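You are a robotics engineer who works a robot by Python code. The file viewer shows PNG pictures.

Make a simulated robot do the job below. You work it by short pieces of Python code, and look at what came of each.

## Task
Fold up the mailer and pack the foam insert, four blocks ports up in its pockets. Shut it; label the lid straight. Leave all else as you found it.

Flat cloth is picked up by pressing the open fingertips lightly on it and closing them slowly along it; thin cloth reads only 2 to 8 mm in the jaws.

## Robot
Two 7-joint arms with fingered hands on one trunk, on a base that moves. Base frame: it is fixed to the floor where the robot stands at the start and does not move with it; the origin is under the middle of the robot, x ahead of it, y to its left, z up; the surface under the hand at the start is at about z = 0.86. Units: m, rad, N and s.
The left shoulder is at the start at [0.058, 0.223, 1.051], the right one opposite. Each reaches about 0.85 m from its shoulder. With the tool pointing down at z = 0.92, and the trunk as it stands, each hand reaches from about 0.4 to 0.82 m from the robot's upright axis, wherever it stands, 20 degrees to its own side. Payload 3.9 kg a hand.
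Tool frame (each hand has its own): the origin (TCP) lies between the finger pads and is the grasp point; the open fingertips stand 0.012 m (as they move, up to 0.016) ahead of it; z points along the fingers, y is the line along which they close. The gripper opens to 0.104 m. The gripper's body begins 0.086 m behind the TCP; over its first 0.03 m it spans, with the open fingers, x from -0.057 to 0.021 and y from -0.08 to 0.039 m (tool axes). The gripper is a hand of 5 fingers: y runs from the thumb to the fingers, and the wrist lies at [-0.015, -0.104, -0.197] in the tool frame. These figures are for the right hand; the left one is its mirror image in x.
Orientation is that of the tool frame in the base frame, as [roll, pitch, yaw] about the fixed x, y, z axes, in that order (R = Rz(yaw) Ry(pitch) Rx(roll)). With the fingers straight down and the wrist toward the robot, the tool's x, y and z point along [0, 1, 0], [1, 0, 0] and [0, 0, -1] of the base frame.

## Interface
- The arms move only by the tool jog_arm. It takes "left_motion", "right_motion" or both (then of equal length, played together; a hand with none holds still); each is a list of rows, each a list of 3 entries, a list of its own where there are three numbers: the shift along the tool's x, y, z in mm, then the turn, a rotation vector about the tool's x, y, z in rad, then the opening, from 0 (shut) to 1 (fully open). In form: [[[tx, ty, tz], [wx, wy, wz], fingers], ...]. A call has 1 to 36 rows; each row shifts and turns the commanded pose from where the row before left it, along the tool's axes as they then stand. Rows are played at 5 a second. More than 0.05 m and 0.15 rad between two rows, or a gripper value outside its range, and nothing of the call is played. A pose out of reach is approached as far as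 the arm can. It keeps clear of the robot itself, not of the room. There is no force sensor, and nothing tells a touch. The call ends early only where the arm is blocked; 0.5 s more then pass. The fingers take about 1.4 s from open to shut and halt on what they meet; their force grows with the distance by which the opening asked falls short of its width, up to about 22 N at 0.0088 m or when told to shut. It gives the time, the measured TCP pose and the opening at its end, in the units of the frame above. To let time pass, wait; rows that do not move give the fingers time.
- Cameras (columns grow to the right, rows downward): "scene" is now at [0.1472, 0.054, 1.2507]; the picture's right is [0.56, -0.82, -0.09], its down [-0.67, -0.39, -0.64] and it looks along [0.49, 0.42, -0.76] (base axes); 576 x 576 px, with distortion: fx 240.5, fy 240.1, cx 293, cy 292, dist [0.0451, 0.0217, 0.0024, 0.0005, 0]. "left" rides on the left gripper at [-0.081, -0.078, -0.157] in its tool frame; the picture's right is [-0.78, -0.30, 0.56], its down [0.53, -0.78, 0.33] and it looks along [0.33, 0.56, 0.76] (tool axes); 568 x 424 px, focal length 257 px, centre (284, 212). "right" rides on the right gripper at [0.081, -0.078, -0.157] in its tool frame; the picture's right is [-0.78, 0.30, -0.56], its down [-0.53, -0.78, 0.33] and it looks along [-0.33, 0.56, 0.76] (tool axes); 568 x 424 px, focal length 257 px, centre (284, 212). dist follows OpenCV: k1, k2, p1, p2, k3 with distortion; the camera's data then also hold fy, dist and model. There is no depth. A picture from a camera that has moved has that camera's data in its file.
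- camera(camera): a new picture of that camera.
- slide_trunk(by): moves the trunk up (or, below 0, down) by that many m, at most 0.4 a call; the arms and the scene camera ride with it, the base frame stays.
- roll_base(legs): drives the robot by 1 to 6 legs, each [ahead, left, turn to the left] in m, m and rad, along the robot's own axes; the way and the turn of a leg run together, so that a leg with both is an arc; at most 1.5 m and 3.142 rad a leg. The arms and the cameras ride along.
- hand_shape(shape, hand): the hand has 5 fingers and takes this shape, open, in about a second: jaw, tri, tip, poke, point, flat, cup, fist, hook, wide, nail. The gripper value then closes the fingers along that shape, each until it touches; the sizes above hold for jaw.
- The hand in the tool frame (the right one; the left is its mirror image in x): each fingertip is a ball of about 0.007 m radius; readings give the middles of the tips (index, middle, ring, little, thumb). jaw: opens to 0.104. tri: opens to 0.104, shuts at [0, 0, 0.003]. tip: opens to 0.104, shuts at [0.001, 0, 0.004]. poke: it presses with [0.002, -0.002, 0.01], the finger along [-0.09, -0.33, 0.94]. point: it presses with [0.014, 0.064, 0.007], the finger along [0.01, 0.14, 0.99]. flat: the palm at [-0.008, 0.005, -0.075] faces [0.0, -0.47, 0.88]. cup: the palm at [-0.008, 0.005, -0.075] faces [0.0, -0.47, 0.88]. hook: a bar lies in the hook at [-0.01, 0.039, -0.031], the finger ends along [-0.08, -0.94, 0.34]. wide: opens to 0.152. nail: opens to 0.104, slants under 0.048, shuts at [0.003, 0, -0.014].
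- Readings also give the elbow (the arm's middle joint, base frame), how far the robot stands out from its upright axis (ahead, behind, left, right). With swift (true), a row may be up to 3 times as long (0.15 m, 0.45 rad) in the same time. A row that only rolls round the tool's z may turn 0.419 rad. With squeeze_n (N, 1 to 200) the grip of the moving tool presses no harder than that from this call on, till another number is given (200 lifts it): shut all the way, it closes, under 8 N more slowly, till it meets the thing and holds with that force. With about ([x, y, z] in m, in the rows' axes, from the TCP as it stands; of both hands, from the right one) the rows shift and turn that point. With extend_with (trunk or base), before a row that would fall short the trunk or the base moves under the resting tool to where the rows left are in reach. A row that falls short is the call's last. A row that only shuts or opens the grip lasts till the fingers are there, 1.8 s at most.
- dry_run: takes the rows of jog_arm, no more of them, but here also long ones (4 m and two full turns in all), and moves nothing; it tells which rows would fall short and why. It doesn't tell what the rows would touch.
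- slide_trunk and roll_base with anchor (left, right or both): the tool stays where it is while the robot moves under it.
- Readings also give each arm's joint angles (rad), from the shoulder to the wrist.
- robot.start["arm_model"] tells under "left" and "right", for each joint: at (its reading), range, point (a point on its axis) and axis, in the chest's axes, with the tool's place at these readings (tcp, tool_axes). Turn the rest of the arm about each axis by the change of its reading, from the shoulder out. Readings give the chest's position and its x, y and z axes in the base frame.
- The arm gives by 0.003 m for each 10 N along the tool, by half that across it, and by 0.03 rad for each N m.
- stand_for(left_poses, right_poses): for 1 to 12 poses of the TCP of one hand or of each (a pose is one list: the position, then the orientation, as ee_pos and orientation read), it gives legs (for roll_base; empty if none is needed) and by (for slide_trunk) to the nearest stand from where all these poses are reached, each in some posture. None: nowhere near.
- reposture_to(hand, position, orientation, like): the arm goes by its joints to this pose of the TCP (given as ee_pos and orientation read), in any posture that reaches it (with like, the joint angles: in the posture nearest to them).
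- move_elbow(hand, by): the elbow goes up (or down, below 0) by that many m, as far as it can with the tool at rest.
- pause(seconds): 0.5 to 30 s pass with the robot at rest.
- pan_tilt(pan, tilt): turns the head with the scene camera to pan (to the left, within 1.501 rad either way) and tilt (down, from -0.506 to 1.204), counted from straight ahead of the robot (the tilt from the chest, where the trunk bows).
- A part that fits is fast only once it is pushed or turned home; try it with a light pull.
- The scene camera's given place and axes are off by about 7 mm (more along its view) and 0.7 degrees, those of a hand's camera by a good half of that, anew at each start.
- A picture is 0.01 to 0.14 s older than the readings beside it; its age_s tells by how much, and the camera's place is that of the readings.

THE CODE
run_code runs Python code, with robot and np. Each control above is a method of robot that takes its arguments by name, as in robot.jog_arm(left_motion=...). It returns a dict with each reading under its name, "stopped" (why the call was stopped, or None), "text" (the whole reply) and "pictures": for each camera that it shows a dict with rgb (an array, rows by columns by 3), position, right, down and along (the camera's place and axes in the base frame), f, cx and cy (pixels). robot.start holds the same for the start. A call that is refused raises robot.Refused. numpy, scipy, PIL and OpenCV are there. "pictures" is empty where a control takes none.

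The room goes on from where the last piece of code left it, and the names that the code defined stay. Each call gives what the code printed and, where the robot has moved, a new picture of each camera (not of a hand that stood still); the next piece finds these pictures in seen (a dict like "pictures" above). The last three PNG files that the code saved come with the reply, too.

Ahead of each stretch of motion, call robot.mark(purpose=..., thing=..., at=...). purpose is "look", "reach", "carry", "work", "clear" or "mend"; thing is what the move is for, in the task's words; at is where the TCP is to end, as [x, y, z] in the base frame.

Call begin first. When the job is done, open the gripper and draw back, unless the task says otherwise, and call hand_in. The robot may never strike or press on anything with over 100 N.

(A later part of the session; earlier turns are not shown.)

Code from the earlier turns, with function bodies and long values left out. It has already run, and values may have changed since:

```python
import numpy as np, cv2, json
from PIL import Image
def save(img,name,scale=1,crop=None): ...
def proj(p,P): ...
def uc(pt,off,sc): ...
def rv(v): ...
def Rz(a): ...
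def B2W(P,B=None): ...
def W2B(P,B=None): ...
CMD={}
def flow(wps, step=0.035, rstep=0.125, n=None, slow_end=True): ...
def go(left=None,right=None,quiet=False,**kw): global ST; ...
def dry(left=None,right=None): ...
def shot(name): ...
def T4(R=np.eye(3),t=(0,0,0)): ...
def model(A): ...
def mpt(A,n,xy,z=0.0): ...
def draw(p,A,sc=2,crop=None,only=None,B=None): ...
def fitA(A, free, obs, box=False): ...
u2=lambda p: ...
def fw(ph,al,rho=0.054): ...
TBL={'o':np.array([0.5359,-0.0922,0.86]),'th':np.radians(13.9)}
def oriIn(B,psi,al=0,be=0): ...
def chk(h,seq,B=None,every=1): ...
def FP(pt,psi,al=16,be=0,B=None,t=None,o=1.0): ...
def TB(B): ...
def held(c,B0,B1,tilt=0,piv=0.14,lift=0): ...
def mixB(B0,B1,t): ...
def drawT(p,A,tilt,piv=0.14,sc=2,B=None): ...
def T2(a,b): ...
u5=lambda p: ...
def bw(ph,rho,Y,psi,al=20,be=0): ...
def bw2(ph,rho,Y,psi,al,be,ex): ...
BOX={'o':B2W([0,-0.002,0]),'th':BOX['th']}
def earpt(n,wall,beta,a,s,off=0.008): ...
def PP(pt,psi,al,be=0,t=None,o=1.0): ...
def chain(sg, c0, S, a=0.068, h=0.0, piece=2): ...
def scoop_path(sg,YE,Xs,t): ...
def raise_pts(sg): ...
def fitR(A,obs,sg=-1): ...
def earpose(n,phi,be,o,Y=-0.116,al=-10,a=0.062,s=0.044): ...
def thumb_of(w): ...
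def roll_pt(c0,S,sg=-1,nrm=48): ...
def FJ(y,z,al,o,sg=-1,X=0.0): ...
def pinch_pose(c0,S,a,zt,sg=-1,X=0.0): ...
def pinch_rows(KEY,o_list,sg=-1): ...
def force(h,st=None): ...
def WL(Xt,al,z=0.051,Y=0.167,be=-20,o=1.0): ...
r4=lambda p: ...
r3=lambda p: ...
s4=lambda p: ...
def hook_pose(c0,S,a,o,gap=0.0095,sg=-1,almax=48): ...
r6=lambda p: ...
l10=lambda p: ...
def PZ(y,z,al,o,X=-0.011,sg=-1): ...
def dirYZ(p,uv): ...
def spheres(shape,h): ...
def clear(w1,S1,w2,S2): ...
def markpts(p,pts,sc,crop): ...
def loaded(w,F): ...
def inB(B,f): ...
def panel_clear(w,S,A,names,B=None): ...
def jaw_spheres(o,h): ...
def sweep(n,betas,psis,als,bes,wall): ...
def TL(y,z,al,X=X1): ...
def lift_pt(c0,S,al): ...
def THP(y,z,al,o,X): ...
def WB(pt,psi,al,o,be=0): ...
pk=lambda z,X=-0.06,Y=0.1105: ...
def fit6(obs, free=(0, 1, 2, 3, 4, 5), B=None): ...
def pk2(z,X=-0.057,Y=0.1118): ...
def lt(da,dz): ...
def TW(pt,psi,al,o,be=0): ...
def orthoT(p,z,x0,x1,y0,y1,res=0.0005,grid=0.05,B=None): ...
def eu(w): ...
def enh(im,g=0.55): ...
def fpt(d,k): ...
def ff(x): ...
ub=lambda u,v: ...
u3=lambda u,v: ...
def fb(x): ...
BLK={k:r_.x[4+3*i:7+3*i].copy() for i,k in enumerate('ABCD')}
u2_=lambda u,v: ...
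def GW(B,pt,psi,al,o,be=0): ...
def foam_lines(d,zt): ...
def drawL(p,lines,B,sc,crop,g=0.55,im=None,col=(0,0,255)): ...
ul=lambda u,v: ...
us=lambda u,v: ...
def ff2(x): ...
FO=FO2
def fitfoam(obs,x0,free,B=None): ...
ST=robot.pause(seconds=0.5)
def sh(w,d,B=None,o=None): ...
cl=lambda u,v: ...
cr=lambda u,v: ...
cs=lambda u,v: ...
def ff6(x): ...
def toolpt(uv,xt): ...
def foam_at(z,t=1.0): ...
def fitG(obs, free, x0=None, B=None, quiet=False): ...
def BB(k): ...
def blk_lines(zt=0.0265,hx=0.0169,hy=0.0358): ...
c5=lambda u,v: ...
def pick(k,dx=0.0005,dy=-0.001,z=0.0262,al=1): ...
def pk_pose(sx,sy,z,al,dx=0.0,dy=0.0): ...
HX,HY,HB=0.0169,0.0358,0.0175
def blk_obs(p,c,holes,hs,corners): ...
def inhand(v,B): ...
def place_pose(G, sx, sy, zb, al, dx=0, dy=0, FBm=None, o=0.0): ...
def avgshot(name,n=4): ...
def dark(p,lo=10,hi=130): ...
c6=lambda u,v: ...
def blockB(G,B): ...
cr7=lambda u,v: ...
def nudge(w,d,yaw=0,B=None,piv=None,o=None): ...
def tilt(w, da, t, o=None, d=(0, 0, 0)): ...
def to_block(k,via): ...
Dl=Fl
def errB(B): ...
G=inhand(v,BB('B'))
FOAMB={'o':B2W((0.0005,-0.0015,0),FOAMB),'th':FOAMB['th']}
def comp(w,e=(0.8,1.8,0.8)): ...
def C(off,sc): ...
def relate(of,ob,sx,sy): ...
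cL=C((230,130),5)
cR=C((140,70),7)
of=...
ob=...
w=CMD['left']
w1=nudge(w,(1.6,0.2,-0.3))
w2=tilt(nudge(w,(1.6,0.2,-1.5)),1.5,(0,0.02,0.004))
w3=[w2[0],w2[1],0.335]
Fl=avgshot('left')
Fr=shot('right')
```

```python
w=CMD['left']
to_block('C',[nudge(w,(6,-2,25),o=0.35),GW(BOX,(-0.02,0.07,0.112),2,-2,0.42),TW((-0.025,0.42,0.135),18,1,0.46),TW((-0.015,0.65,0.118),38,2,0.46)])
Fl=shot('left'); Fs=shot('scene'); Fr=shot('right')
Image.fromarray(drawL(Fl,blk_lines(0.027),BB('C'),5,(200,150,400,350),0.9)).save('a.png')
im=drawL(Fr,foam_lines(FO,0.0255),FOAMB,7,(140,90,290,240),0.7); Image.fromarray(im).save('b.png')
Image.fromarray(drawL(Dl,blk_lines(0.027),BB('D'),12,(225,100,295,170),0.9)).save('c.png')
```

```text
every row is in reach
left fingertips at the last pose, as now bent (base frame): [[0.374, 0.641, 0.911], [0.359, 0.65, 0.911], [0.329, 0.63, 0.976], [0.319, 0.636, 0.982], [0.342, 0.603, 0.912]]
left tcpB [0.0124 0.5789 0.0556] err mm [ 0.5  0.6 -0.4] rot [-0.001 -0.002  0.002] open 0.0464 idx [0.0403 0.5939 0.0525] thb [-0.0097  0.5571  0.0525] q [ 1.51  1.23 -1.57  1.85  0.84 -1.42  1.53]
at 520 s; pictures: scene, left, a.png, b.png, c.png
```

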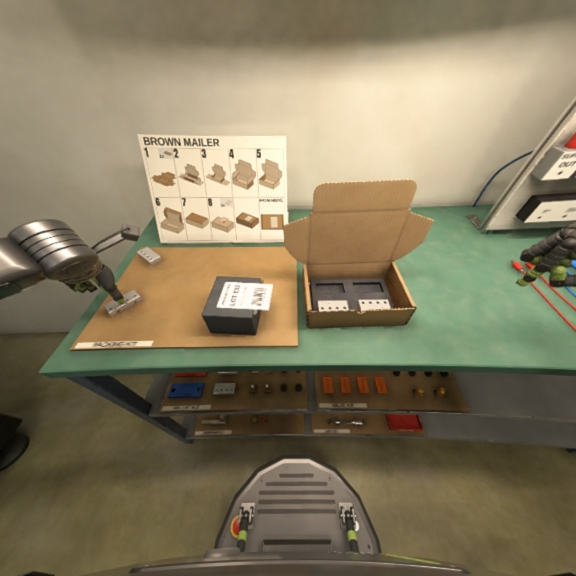

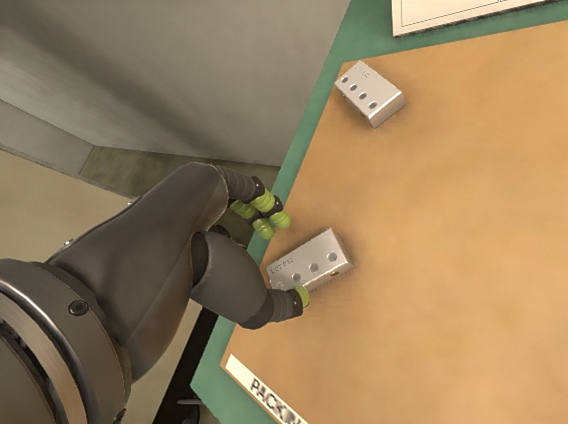

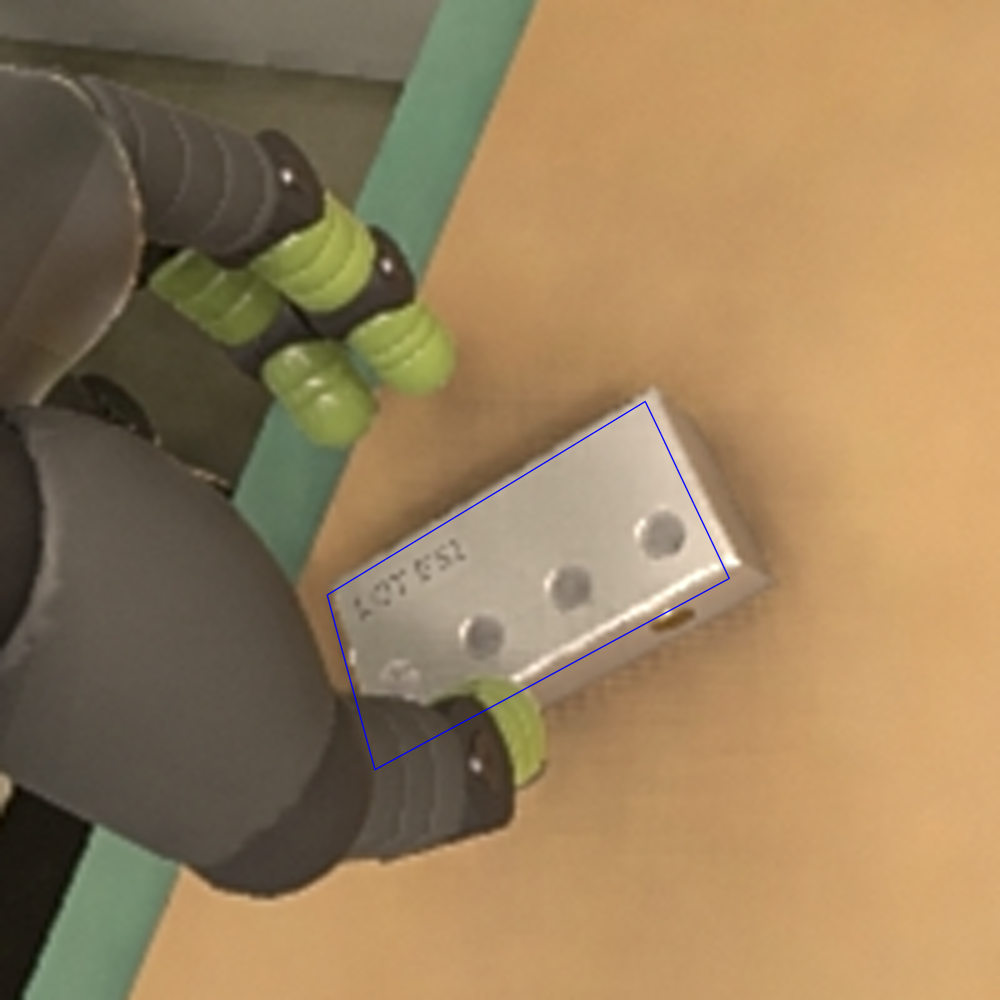

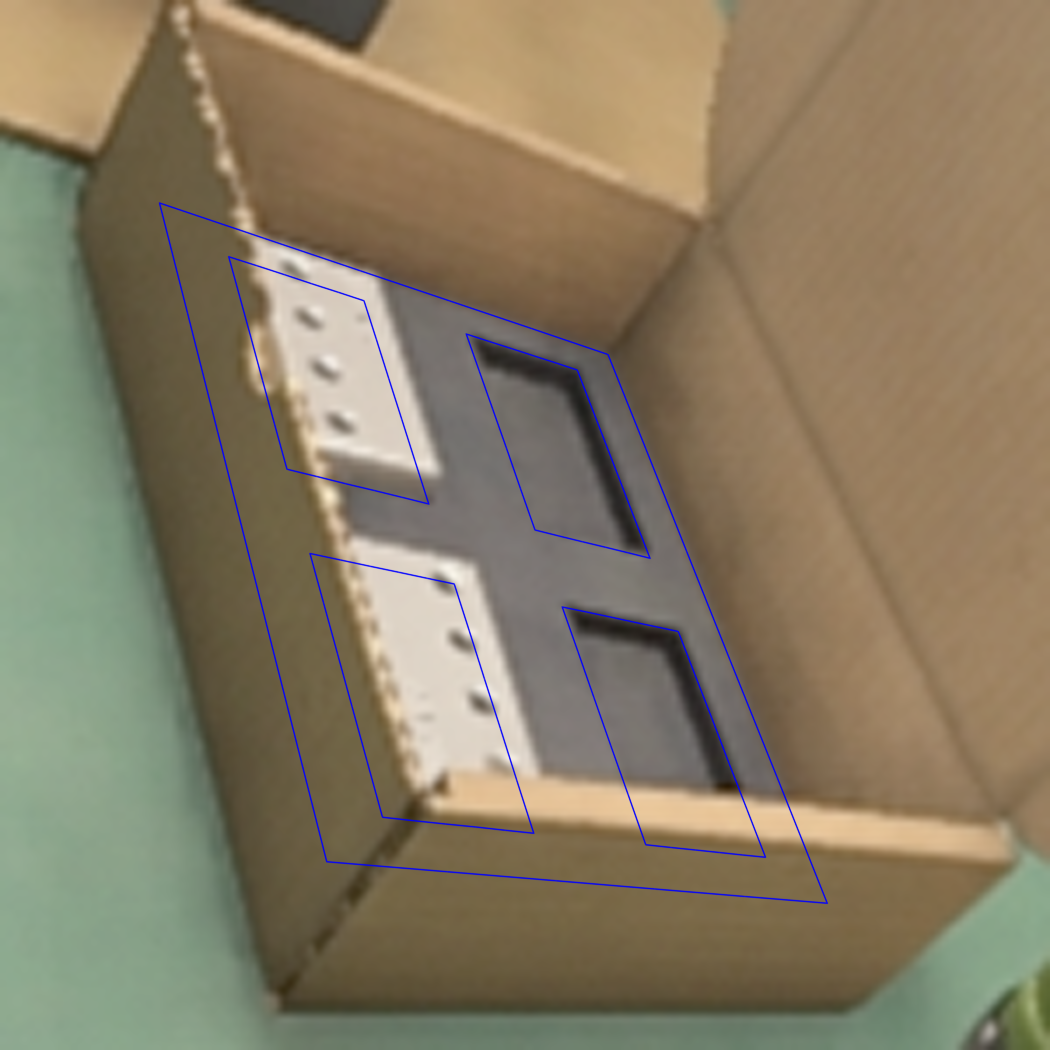

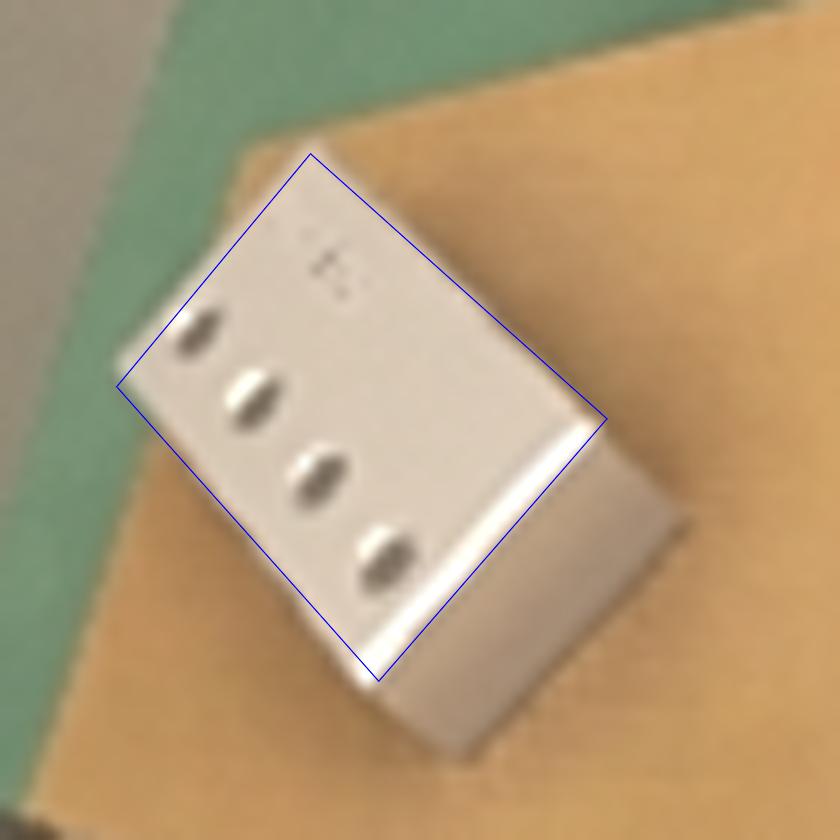

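```python
Dl2=Fl
ob=blk_obs(Fl,c5,[(659,533),(568,587),(481,636)],-1,[((1,-1,0),(654,386)),((-1,-1,0),(738,560)),((1,1,0),(330,586))])
v=fitG(ob,(0,1,2,5),[0,0,27,0,0,0],BB('C')); v=fitG(ob,(0,1,5),[0,0,27,0,0,0],BB('C'))
def updB(k,v):
    o=W2B(B2W((v[0]/1000,v[1]/1000,0),BB(k)),TBL); BLK[k]=np.array([o[0]*1000,o[1]*1000,BLK[k][2]+v[5]])
updB('C',v); e=errB(BB('C'))
g=pick('C',dx=0.001,dy=-0.0005,z=0.0268,al=3)
Fl=shot('left'); save(Fl['rgb'],'a.png',5,(200,150,400,350))
```

```text
t mm, rot deg [ 1.  -2.5 29.2  0.   0.   0.3] res [ 0.9  0.4  0.6  0.1  0.5  0.3 -1.1 -0.4 -0.7  0.1 -0.4 -0.7]
t mm, rot deg [ 1.9 -1.7 27.   0.   0.   0.4] res [ 0.8  0.4  0.7  0.   0.7  0.2 -1.2 -0.  -1.   0.1  0.2 -0.7]
left tcpB [0.0151 0.5796 0.0256] err mm [ 1.   0.8 -1.2] rot [ 0.    -0.002  0.003] open 0.0285 idx [0.0342 0.5873 0.0227] thb [-0.0018  0.5622  0.0209] q [ 1.47  1.21 -1.64  1.84  0.75 -1.36  1.62]
[[-0.0081  0.0187  0.0039]
 [ 0.0097  0.0187  0.0036]
 [-0.0003 -0.0245  0.0034]]
at 523 s; pictures: scene, left, a.png
```

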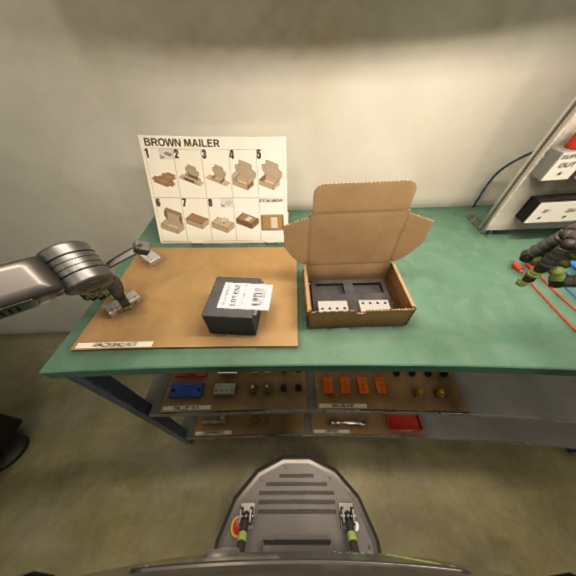

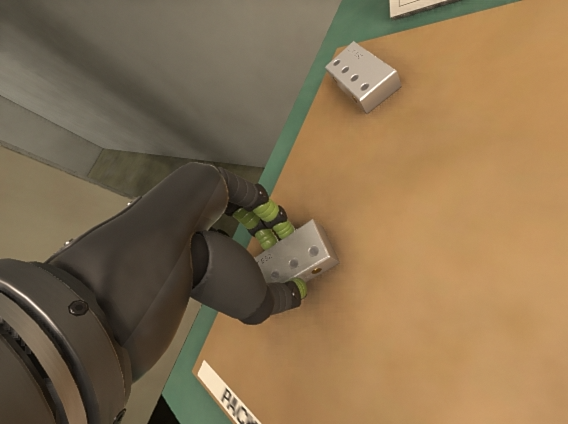

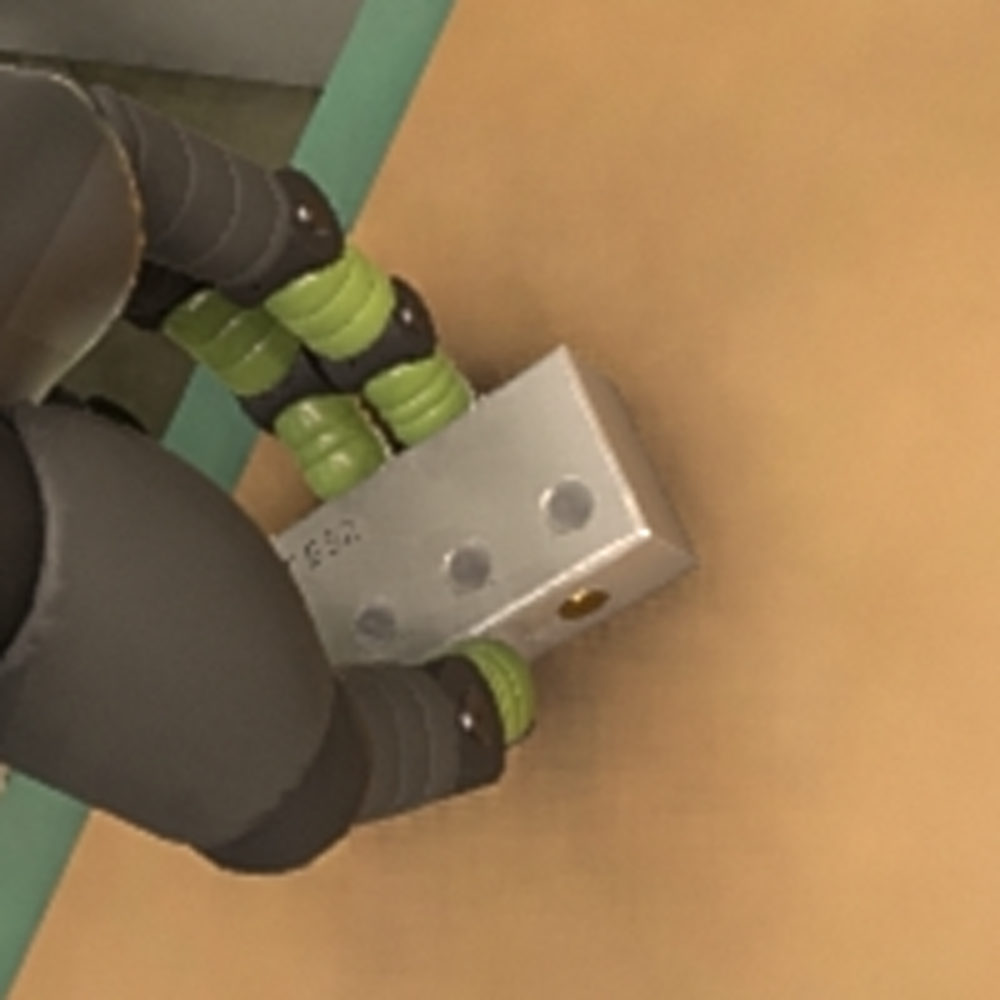

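```python
ob=blk_obs(Fl,c5,[(568,505),(467,566),(374,623)],-1,[((1,-1,0),(563,343)),((-1,-1,0),(648,533)),((-1,-1,1),(696,563))])
v=fitG(ob,(0,1,2,5),[0,0,27,0,0,0],BB('C')); G=inhand(v,BB('C')); print(np.round(G[:3],4))
FOAMB={'o':B2W((-0.0007,0.0002,0),FOAMB),'th':FOAMB['th']}; ZF=0.0255
hv=comp(place_pose(G,1,-1,0.007,10,-0.0003),(1.2,2.0,1.0))
print(W2B(hv[0]))
sq=flow([g,sh(g,(0,0,0.02)),TW((-0.012,0.71,0.095),39,4,0),TW((-0.02,0.55,0.135),22,6,0),TW((-0.02,0.32,0.135),6,10,0),place_pose(G,1,-1,0.066,10,-0.022,0.012),place_pose(G,1,-1,0.025,10,-0.007,-0.001),hv],step=0.038)
dry(left=sq)
robot.mark(purpose='carry',thing='block',at=[float(v) for v in place_pose(G,1,-1,-0.001,10)[0]])
go(left=sq)
Fl=avgshot('left'); Fr=shot('right'); save(dark(Fl,10,200),'a.png',5,(220,140,420,370)); save(enh(Fr['rgb'],0.7),'c.png',7,(160,90,310,240))
```

```text
t mm, rot deg [-1.  -0.4 27.2  0.   0.   0.4] res [ 0.3  0.2  0.4  0.  -0.  -0.1 -0.3 -0.3 -0.7  0.1  0.3  0.1]
[[ 0.0039  1.     -0.001   0.0002]
 [ 0.9986 -0.0039  0.0536 -0.0032]
 [ 0.0536 -0.0012 -0.9986 -0.0018]]
[ 0.0263 -0.0515  0.0478]
every row is in reach
left fingertips at the last pose, as now bent (base frame): [[0.563, 0.02, 0.909], [0.558, 0.036, 0.909], [0.515, 0.042, 0.968], [0.51, 0.052, 0.972], [0.519, 0.017, 0.9]]
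left tcpB [ 0.0288 -0.0482  0.0481] err mm [2.5 3.3 0.3] rot [-0.001  0.003  0.007] open 0.0276 idx [ 0.0477 -0.0566  0.0485] thb [ 0.0045 -0.0477  0.0389] q [ 1.45 -0.26 -1.62  1.19  0.54 -1.45  1.56]
at 528 s; pictures: scene, left, a.png, c.png
```

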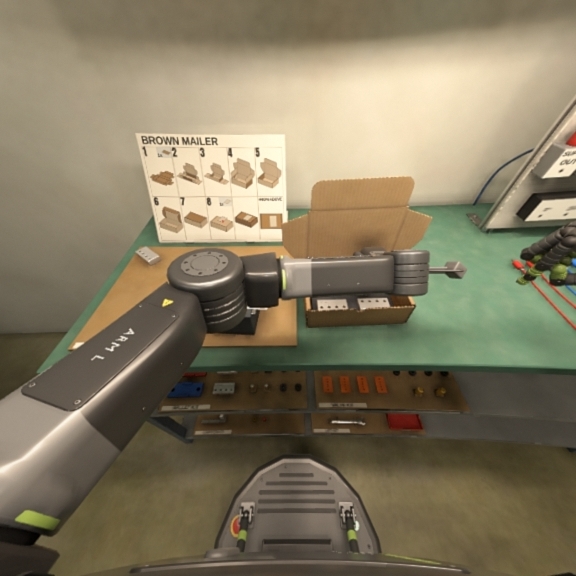

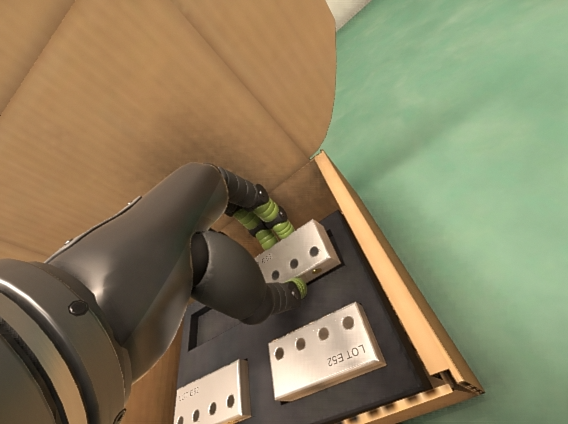

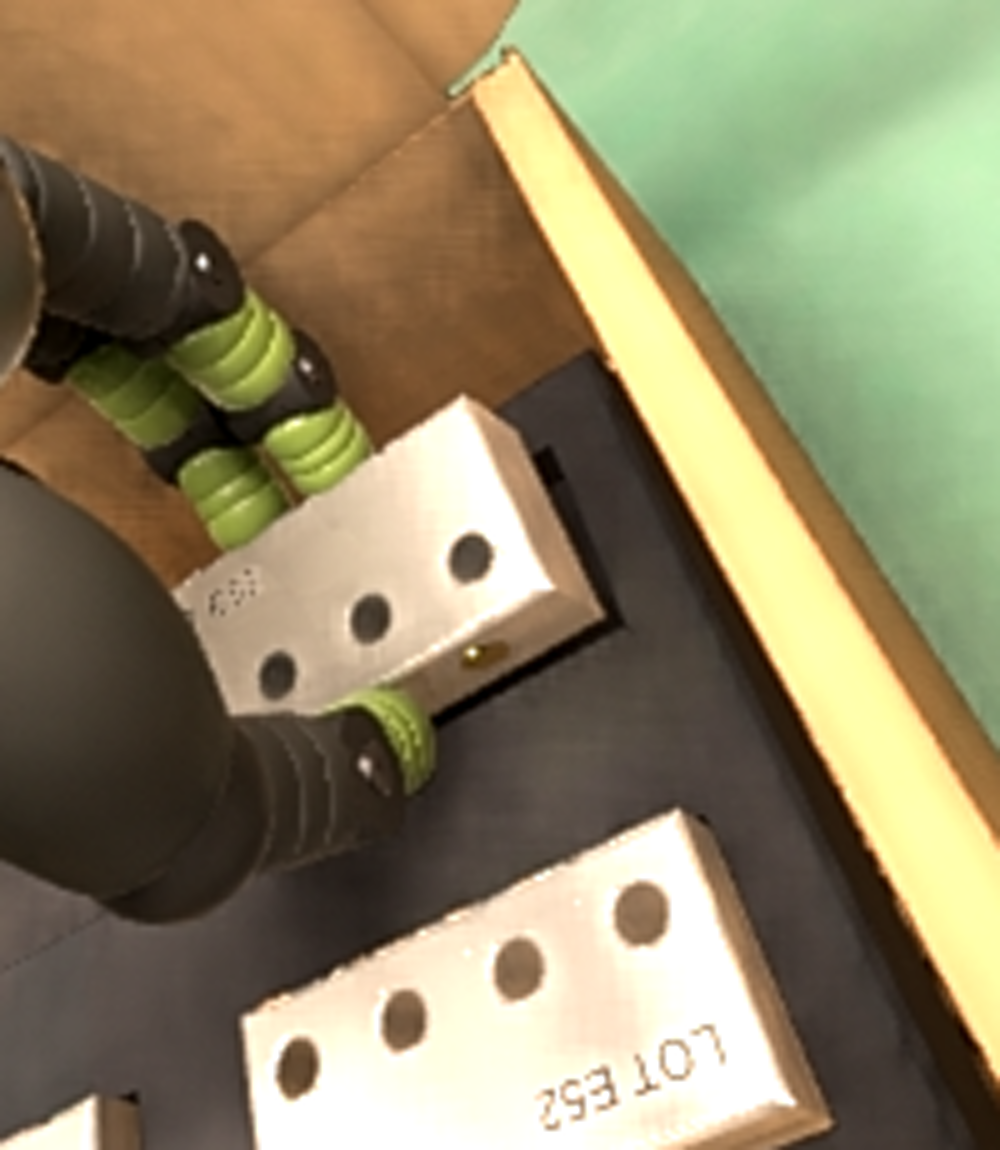

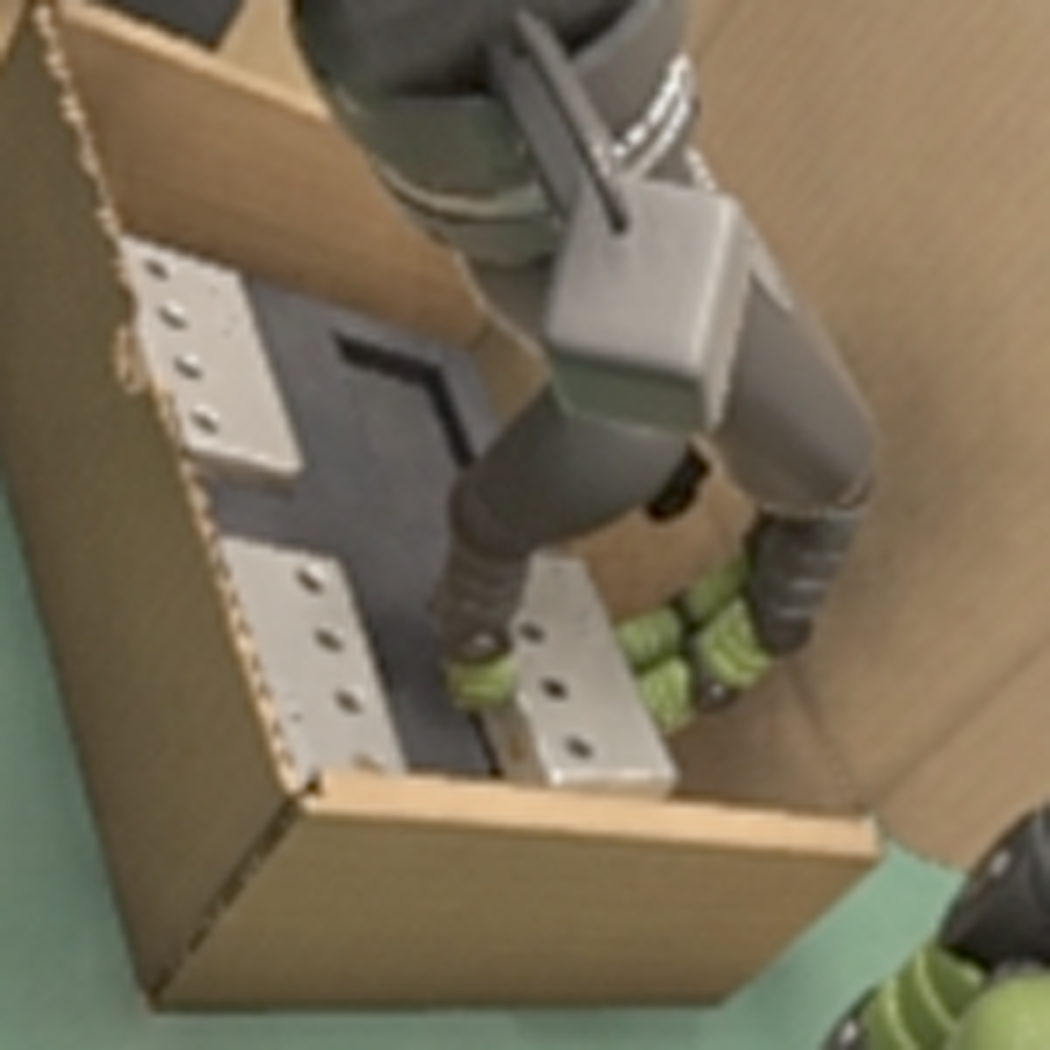

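```python
cL=C((220,140),5); cR=C((160,90),7)
of=[(Fl,fpt(FO,k),cL(*uv)) for k,uv in[((1,-1,1,1,0),(551,445)),((1,-1,0,1,0),(625,623)),((1,-1,2,2,0),(590,349)),((-1,-1,0,1,0),(703,812)),((-1,1,0,0,0),(137,1093))]]
of+=[(Fl,fpt(FO,(1,1,0,1,0)),np.array((187.5,350.5))),(Fl,fpt(FO,(1,1,1,1,0)),np.array((191,313.5)))]
of+=[(Fr,fpt(FO,k),cR(*uv)) for k,uv in[((1,1,0,1,0),(330,333)),((1,1,1,1,0),(440,366))]]
ob=blk_obs(Fl,cL,[(470,557),(369,618),(277,675)],-1,[((1,-1,0),(465,394)),((-1,-1,0),(552,588)),((-1,-1,1),(606,618))])+blk_obs(Fr,cR,[(578,746),(553,687),(530,632)],-1,[((1,-1,0),(678,778)),((-1,-1,0),(553,783)),((1,1,0),(580,557))])
vf,vb=relate(of,ob,1,-1)
obx=[(Fr,(-0.078,-0.1192,0.073),cR(312,812)),(Fr,(-0.078,-0.1192,0.002),cR(153,1005)),(Fr,(0.078,-0.1192,0.073),cR(880,857)),(Fr,(0.078,-0.1192,0.002),cR(718,1005)),(Fl,(0.078,-0.1192,0.073),cL(515,48)),(Fl,(-0.078,-0.1192,0.073),np.array((465.,381.)))]
v=fitG(obx[:5],(0,1,2,5))
```

```text
t mm, rot deg [ 1.4  0.7 26.   0.   0.   0.3] res [ 0.1  0.  -0.   0.2 -0.4 -1.1  0.   0.8 -0.1 -0.9  0.6 -0.1  0.4  0.6 -0.3 -0.9 -0.1 -0.5]
t mm, rot deg [ 31.1 -48.9  49.7   0.1  -9.1   0.4] res [ 0.8  0.2  0.7  0.1  0.   0.1  0.2 -0.1 -0.6 -0.6 -0.7 -0.3 -0.5  0.2 -0.2  0.  -0.2 -0.5 -0.4 -0.  -0.3 -1.   0.4 -0.1]
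bottom corners from pocket centre (pocket half 17.95 x 36.95):
(1, -1) [ 15.9 -35.3   9.1]
(-1, -1) [-17.5 -35.4   3.8]
(1, 1) [15.8 36.3  9.1]
(-1, 1) [-17.5  36.2   3.8]
t mm, rot deg [ 5.9  2.7 -4.4  0.   0.  -0.2] res [-0.2 -1.  -0.9  1.3  1.3  0.6  0.2  1.5 -1.1  0.3]
at 528 s; pictures: none, as the robot has not moved
```

```python
edge=(G@[-HX,0,-HB,1])[:3]
w=CMD['left']; w1=tilt(w,3,edge,d=(0.3,-0.5,-1)); 
go(left=[w1,nudge(w1,(0.4,0,-3)),nudge(w1,(0.4,0,-6))])
Fl=avgshot('left'); Fr=shot('right'); save(dark(Fl,10,200),'a.png',8,(260,190,380,320)); save(enh(Fr['rgb'],0.7),'c.png',7,(160,90,310,240))
```

```text
left tcpB [ 0.0291 -0.0494  0.0442] err mm [3.1 2.6 2.6] rot [-0.001  0.006  0.004] open 0.0275 idx [ 0.048  -0.0579  0.0455] thb [ 0.0064 -0.0489  0.0345] q [ 1.4  -0.26 -1.59  1.2   0.43 -1.48  1.56]
at 529 s; pictures: scene, left, a.png, c.png
```

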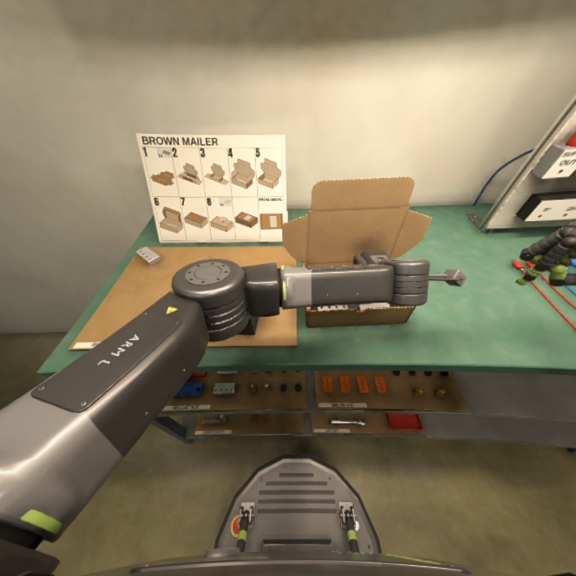

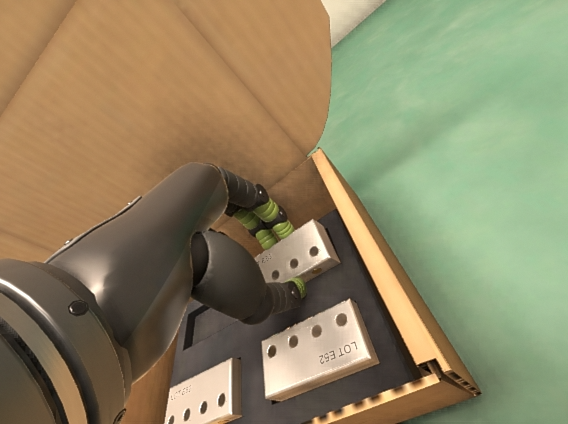

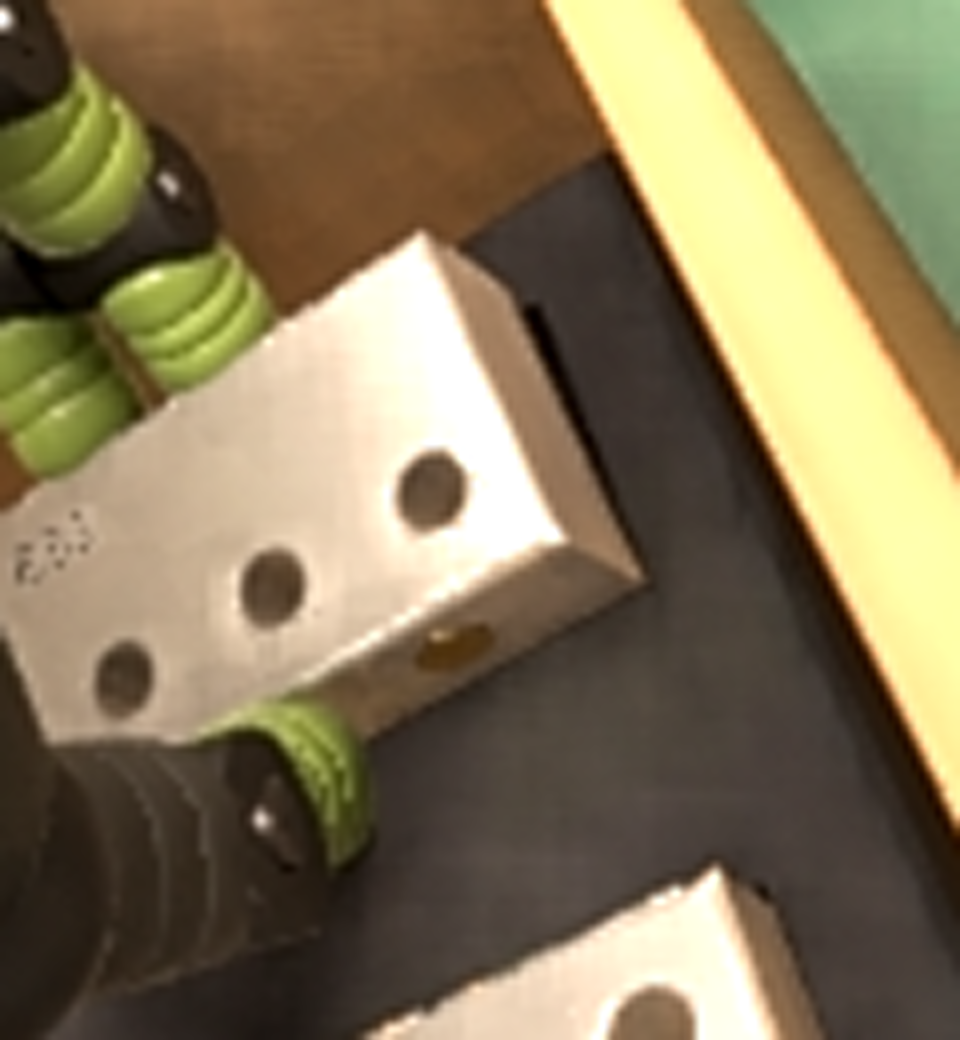

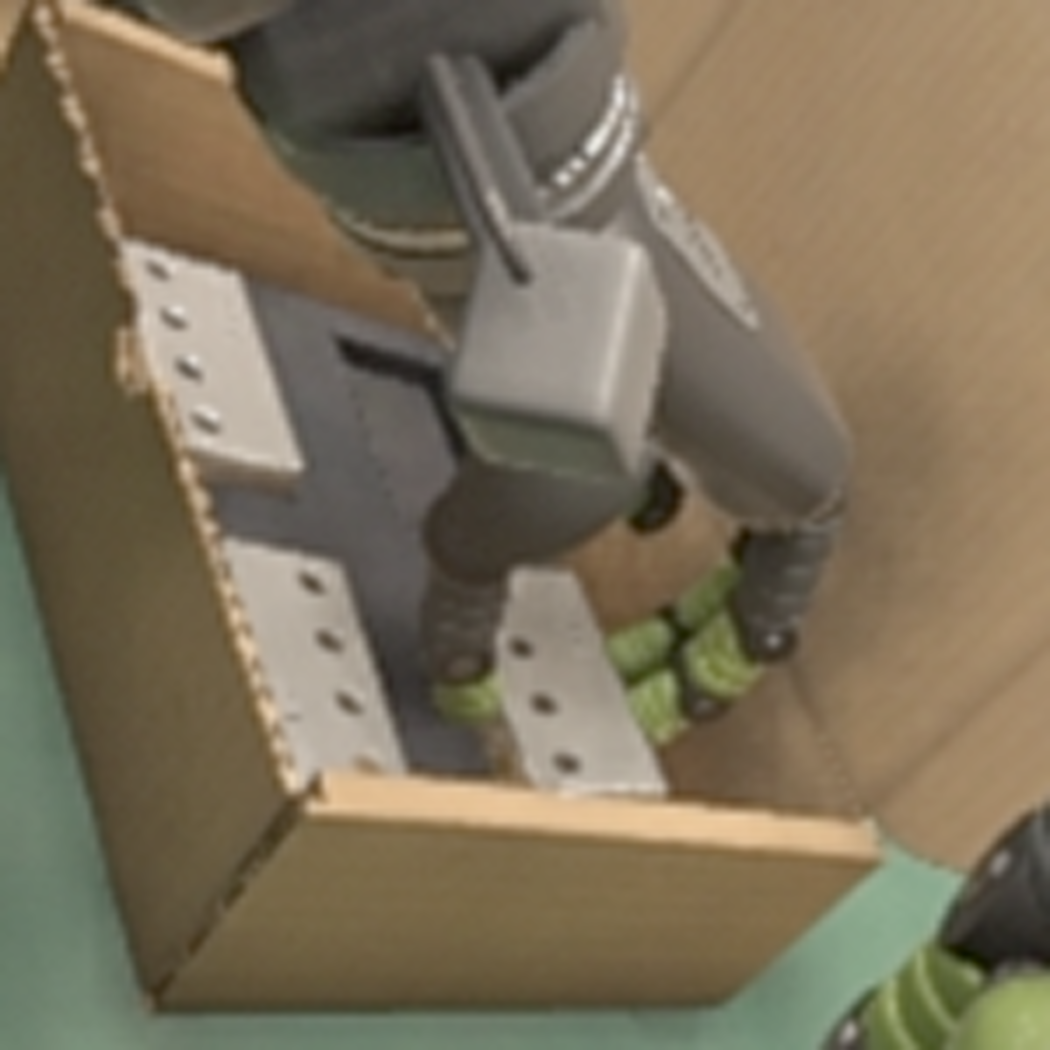

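```python
w=CMD['left']
go(left=[nudge(w,(0.6,0.7,1.5)),nudge(w,(1.0,1.0,0.5)),nudge(w,(1.0,1.0,-0.8))])
Fl=avgshot('left'); Fr=shot('right'); save(dark(Fl,10,200),'a.png',8,(260,190,380,320))
```

```text
left tcpB [ 0.0291 -0.0491  0.0437] err mm [2.1 1.9 2.9] rot [-0.001  0.007  0.006] open 0.0287 idx [ 0.048  -0.0575  0.045 ] thb [ 0.006  -0.048   0.0353] q [ 1.4  -0.26 -1.59  1.2   0.43 -1.47  1.56]
at 530 s; pictures: scene, a.png
```

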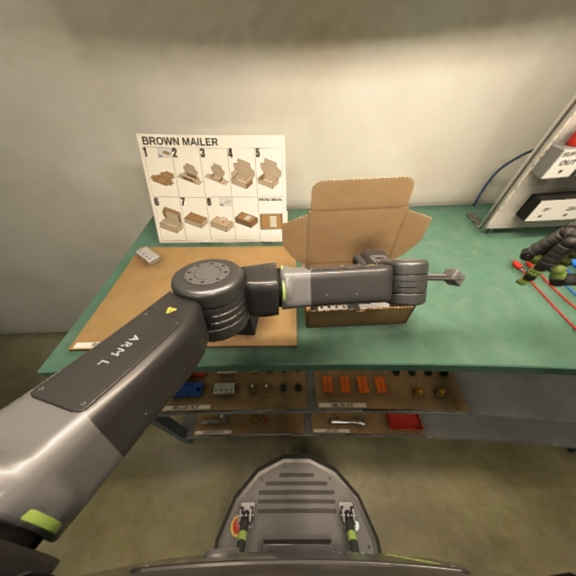

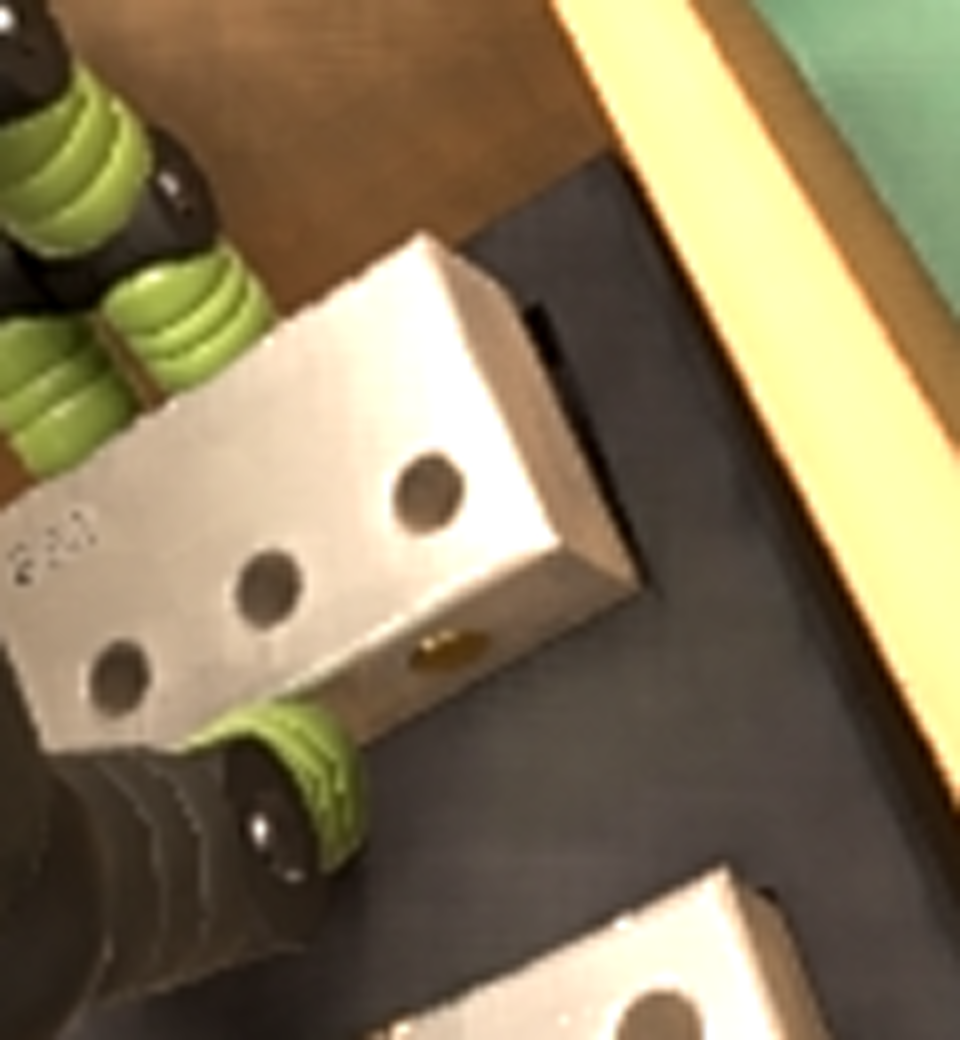

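```python
Fr=avgshot('right'); save(dark(Fr,10,200),'c.png',12,(195,150,285,220)); save(dark(Fl,15,110),'a.png',12,(290,200,370,290))
```

```text
at 530 s; pictures: c.png, a.png
```

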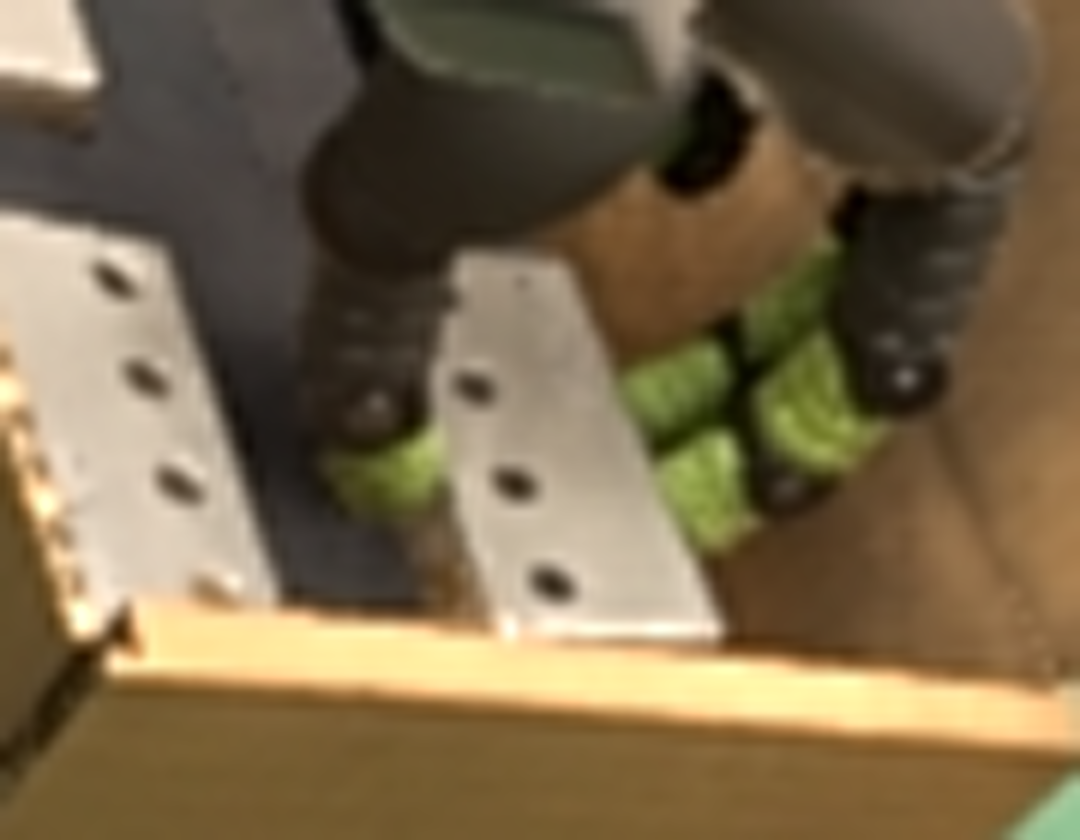

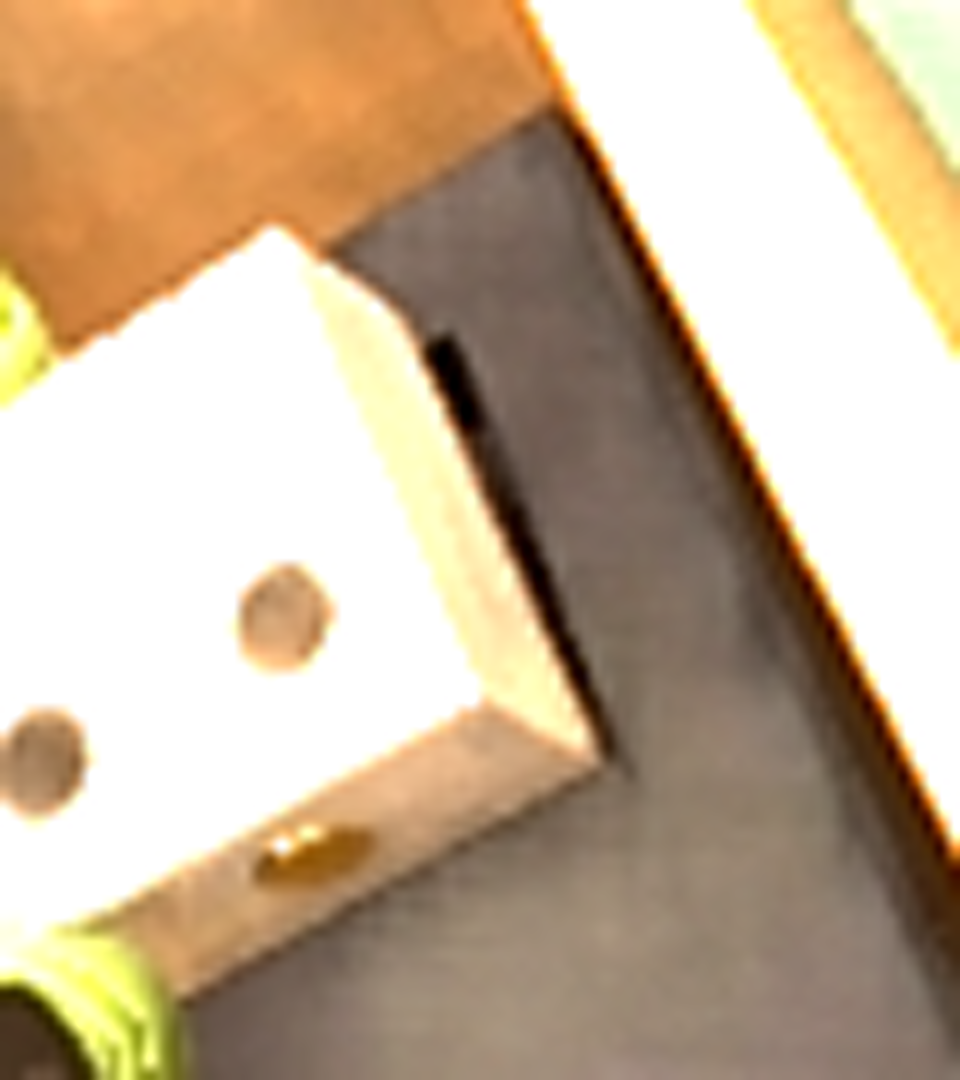

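```python
cL=C((290,200),12); cR=C((195,150),12); c8=C((260,190),8)
of=[(Fl,fpt(FO,k),cL(*uv)) for k,uv in[((1,-1,1,1,0),(450,332)),((1,-1,2,2,0),(540,108))]]+[(Fl,[fpt(FO,(1,-1,1,1,0)),fpt(FO,(1,-1,0,1,0))],cL(617,745)),(Fl,fpt(FO,(-1,-1,0,1,0)),c8(773,887))]
v=fitG(of,(0,1,5),[0,0,26,0,0,0],FOAMB); v=fitG(of,(0,1),[0,0,26,0,0,0.3],FOAMB)
ob=blk_obs(Fl,c8,[(428,490),(268,588),(119,677)],-1,[((1,-1,0),(422,230)),((-1,-1,0),(557,543)),((1,-1,1),(505,284)),((-1,-1,1),(640,588))])+blk_obs(Fr,cR,[(551,582),(514,482),(473,385)],-1,[((1,-1,0),(724,638)),((1,1,0),(570,254)),((-1,1,0),(455,247))])
vb=fitG(ob,(0,1,2,3,4,5),blockB(G,FOAMB),FOAMB)
M=np.linalg.inv(T4(rv(np.radians(v[3:])),v[:3]))@T4(rv(np.radians(vb[3:])),vb[:3])
for a,b in[(1,-1),(-1,-1),(1,1),(-1,1)]: print((a,b),np.round((M@[a*HX*1000,b*HY*1000,-HB*1000,1])[:3]-[33,-50.2,0],1))
print((proj(Fl,B2W(Rz(np.radians(v[5]))@fpt(FO,(1,-1,0,1,0))+v[:3]/1000,FOAMB))[0]-[290,200]+0.5)*12)
```

```text
t mm, rot deg [-0.5 -0.  26.   0.   0.   1.2] res [-0.   0.5  0.  -0.8 -0.3  0.2  0.1]
t mm, rot deg [ 0.9  0.4 26.   0.   0.   0.3] res [ 0.4  0.2  0.8 -1.1 -0.4 -0.7  0.4]
t mm, rot deg [ 30.8 -49.8  46.7   0.7 -13.9  -2.1] res [ 0.5  0.6 -0.2 -0.5 -1.1 -1.2  0.5 -0.8 -0.6  0.3  0.5  0.1 -0.7  0.2 -0.   0.9  0.2  0.5  0.9  0.3  0.4  0.3  1.7  0.4 -6.6 -0.3]
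(1, -1) [ 15.8 -36.5   7.1]
(-1, -1) [-17. -35.  -1.]
(1, 1) [18.7 35.   8.3]
(-1, 1) [-14.1  36.5   0.2]
[616.5473 757.303 ]
at 530 s; pictures: none, as the robot has not moved
```

```python
vb=fitG(ob[:-1],(0,1,2,3,4,5),blockB(G,FOAMB),FOAMB)
M=np.linalg.inv(T4(rv(np.radians(v[3:])),v[:3]))@T4(rv(np.radians(vb[3:])),vb[:3])
for a,b in[(1,-1),(-1,-1),(1,1),(-1,1)]: print((a,b),np.round((M@[a*HX*1000,b*HY*1000,-HB*1000,1])[:3]-[33,-50.2,0],1))
print(np.round(blockB(G,FOAMB),1))
```

```text
t mm, rot deg [ 29.3 -50.   47.   -0.3 -12.9  -0.5] res [ 0.5  0.6  0.   0.3 -0.6  0.4 -0.2 -0.7 -0.4 -0.3  0.2  0.3  0.  -0.1  0.   0.6 -0.1  0.4  0.2  0.2  0.4 -0.2  0.4  0.2]
(1, -1) [ 15.  -36.4   7.9]
(-1, -1) [-17.9 -36.    0.3]
(1, 1) [16.  35.2  7.6]
(-1, 1) [-16.9  35.6   0. ]
[ 31.2 -49.8  44.5  -0.  -12.6   0.4]
at 530 s; pictures: none, as the robot has not moved
```

```python
w=CMD['left']
go(left=[nudge(w,(0.3,0,3.0)),nudge(w,(1.6,0.1,2.6),0.4),nudge(w,(1.6,0.1,1),0.4),nudge(w,(1.5,0.1,-0.3),0.4)])
Fl=avgshot('left'); save(dark(Fl,15,140),'a.png',12,(290,200,370,290))
```

```text
left tcpB [ 0.031  -0.048   0.0428] err mm [2.6 3.  2.3] rot [-0.003  0.004 -0.004] open 0.0288 idx [ 0.0499 -0.0565  0.0442] thb [ 0.008  -0.0468  0.0343] q [ 1.4  -0.26 -1.59  1.2   0.43 -1.47  1.56]
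at 531 s; pictures: scene, a.png
```

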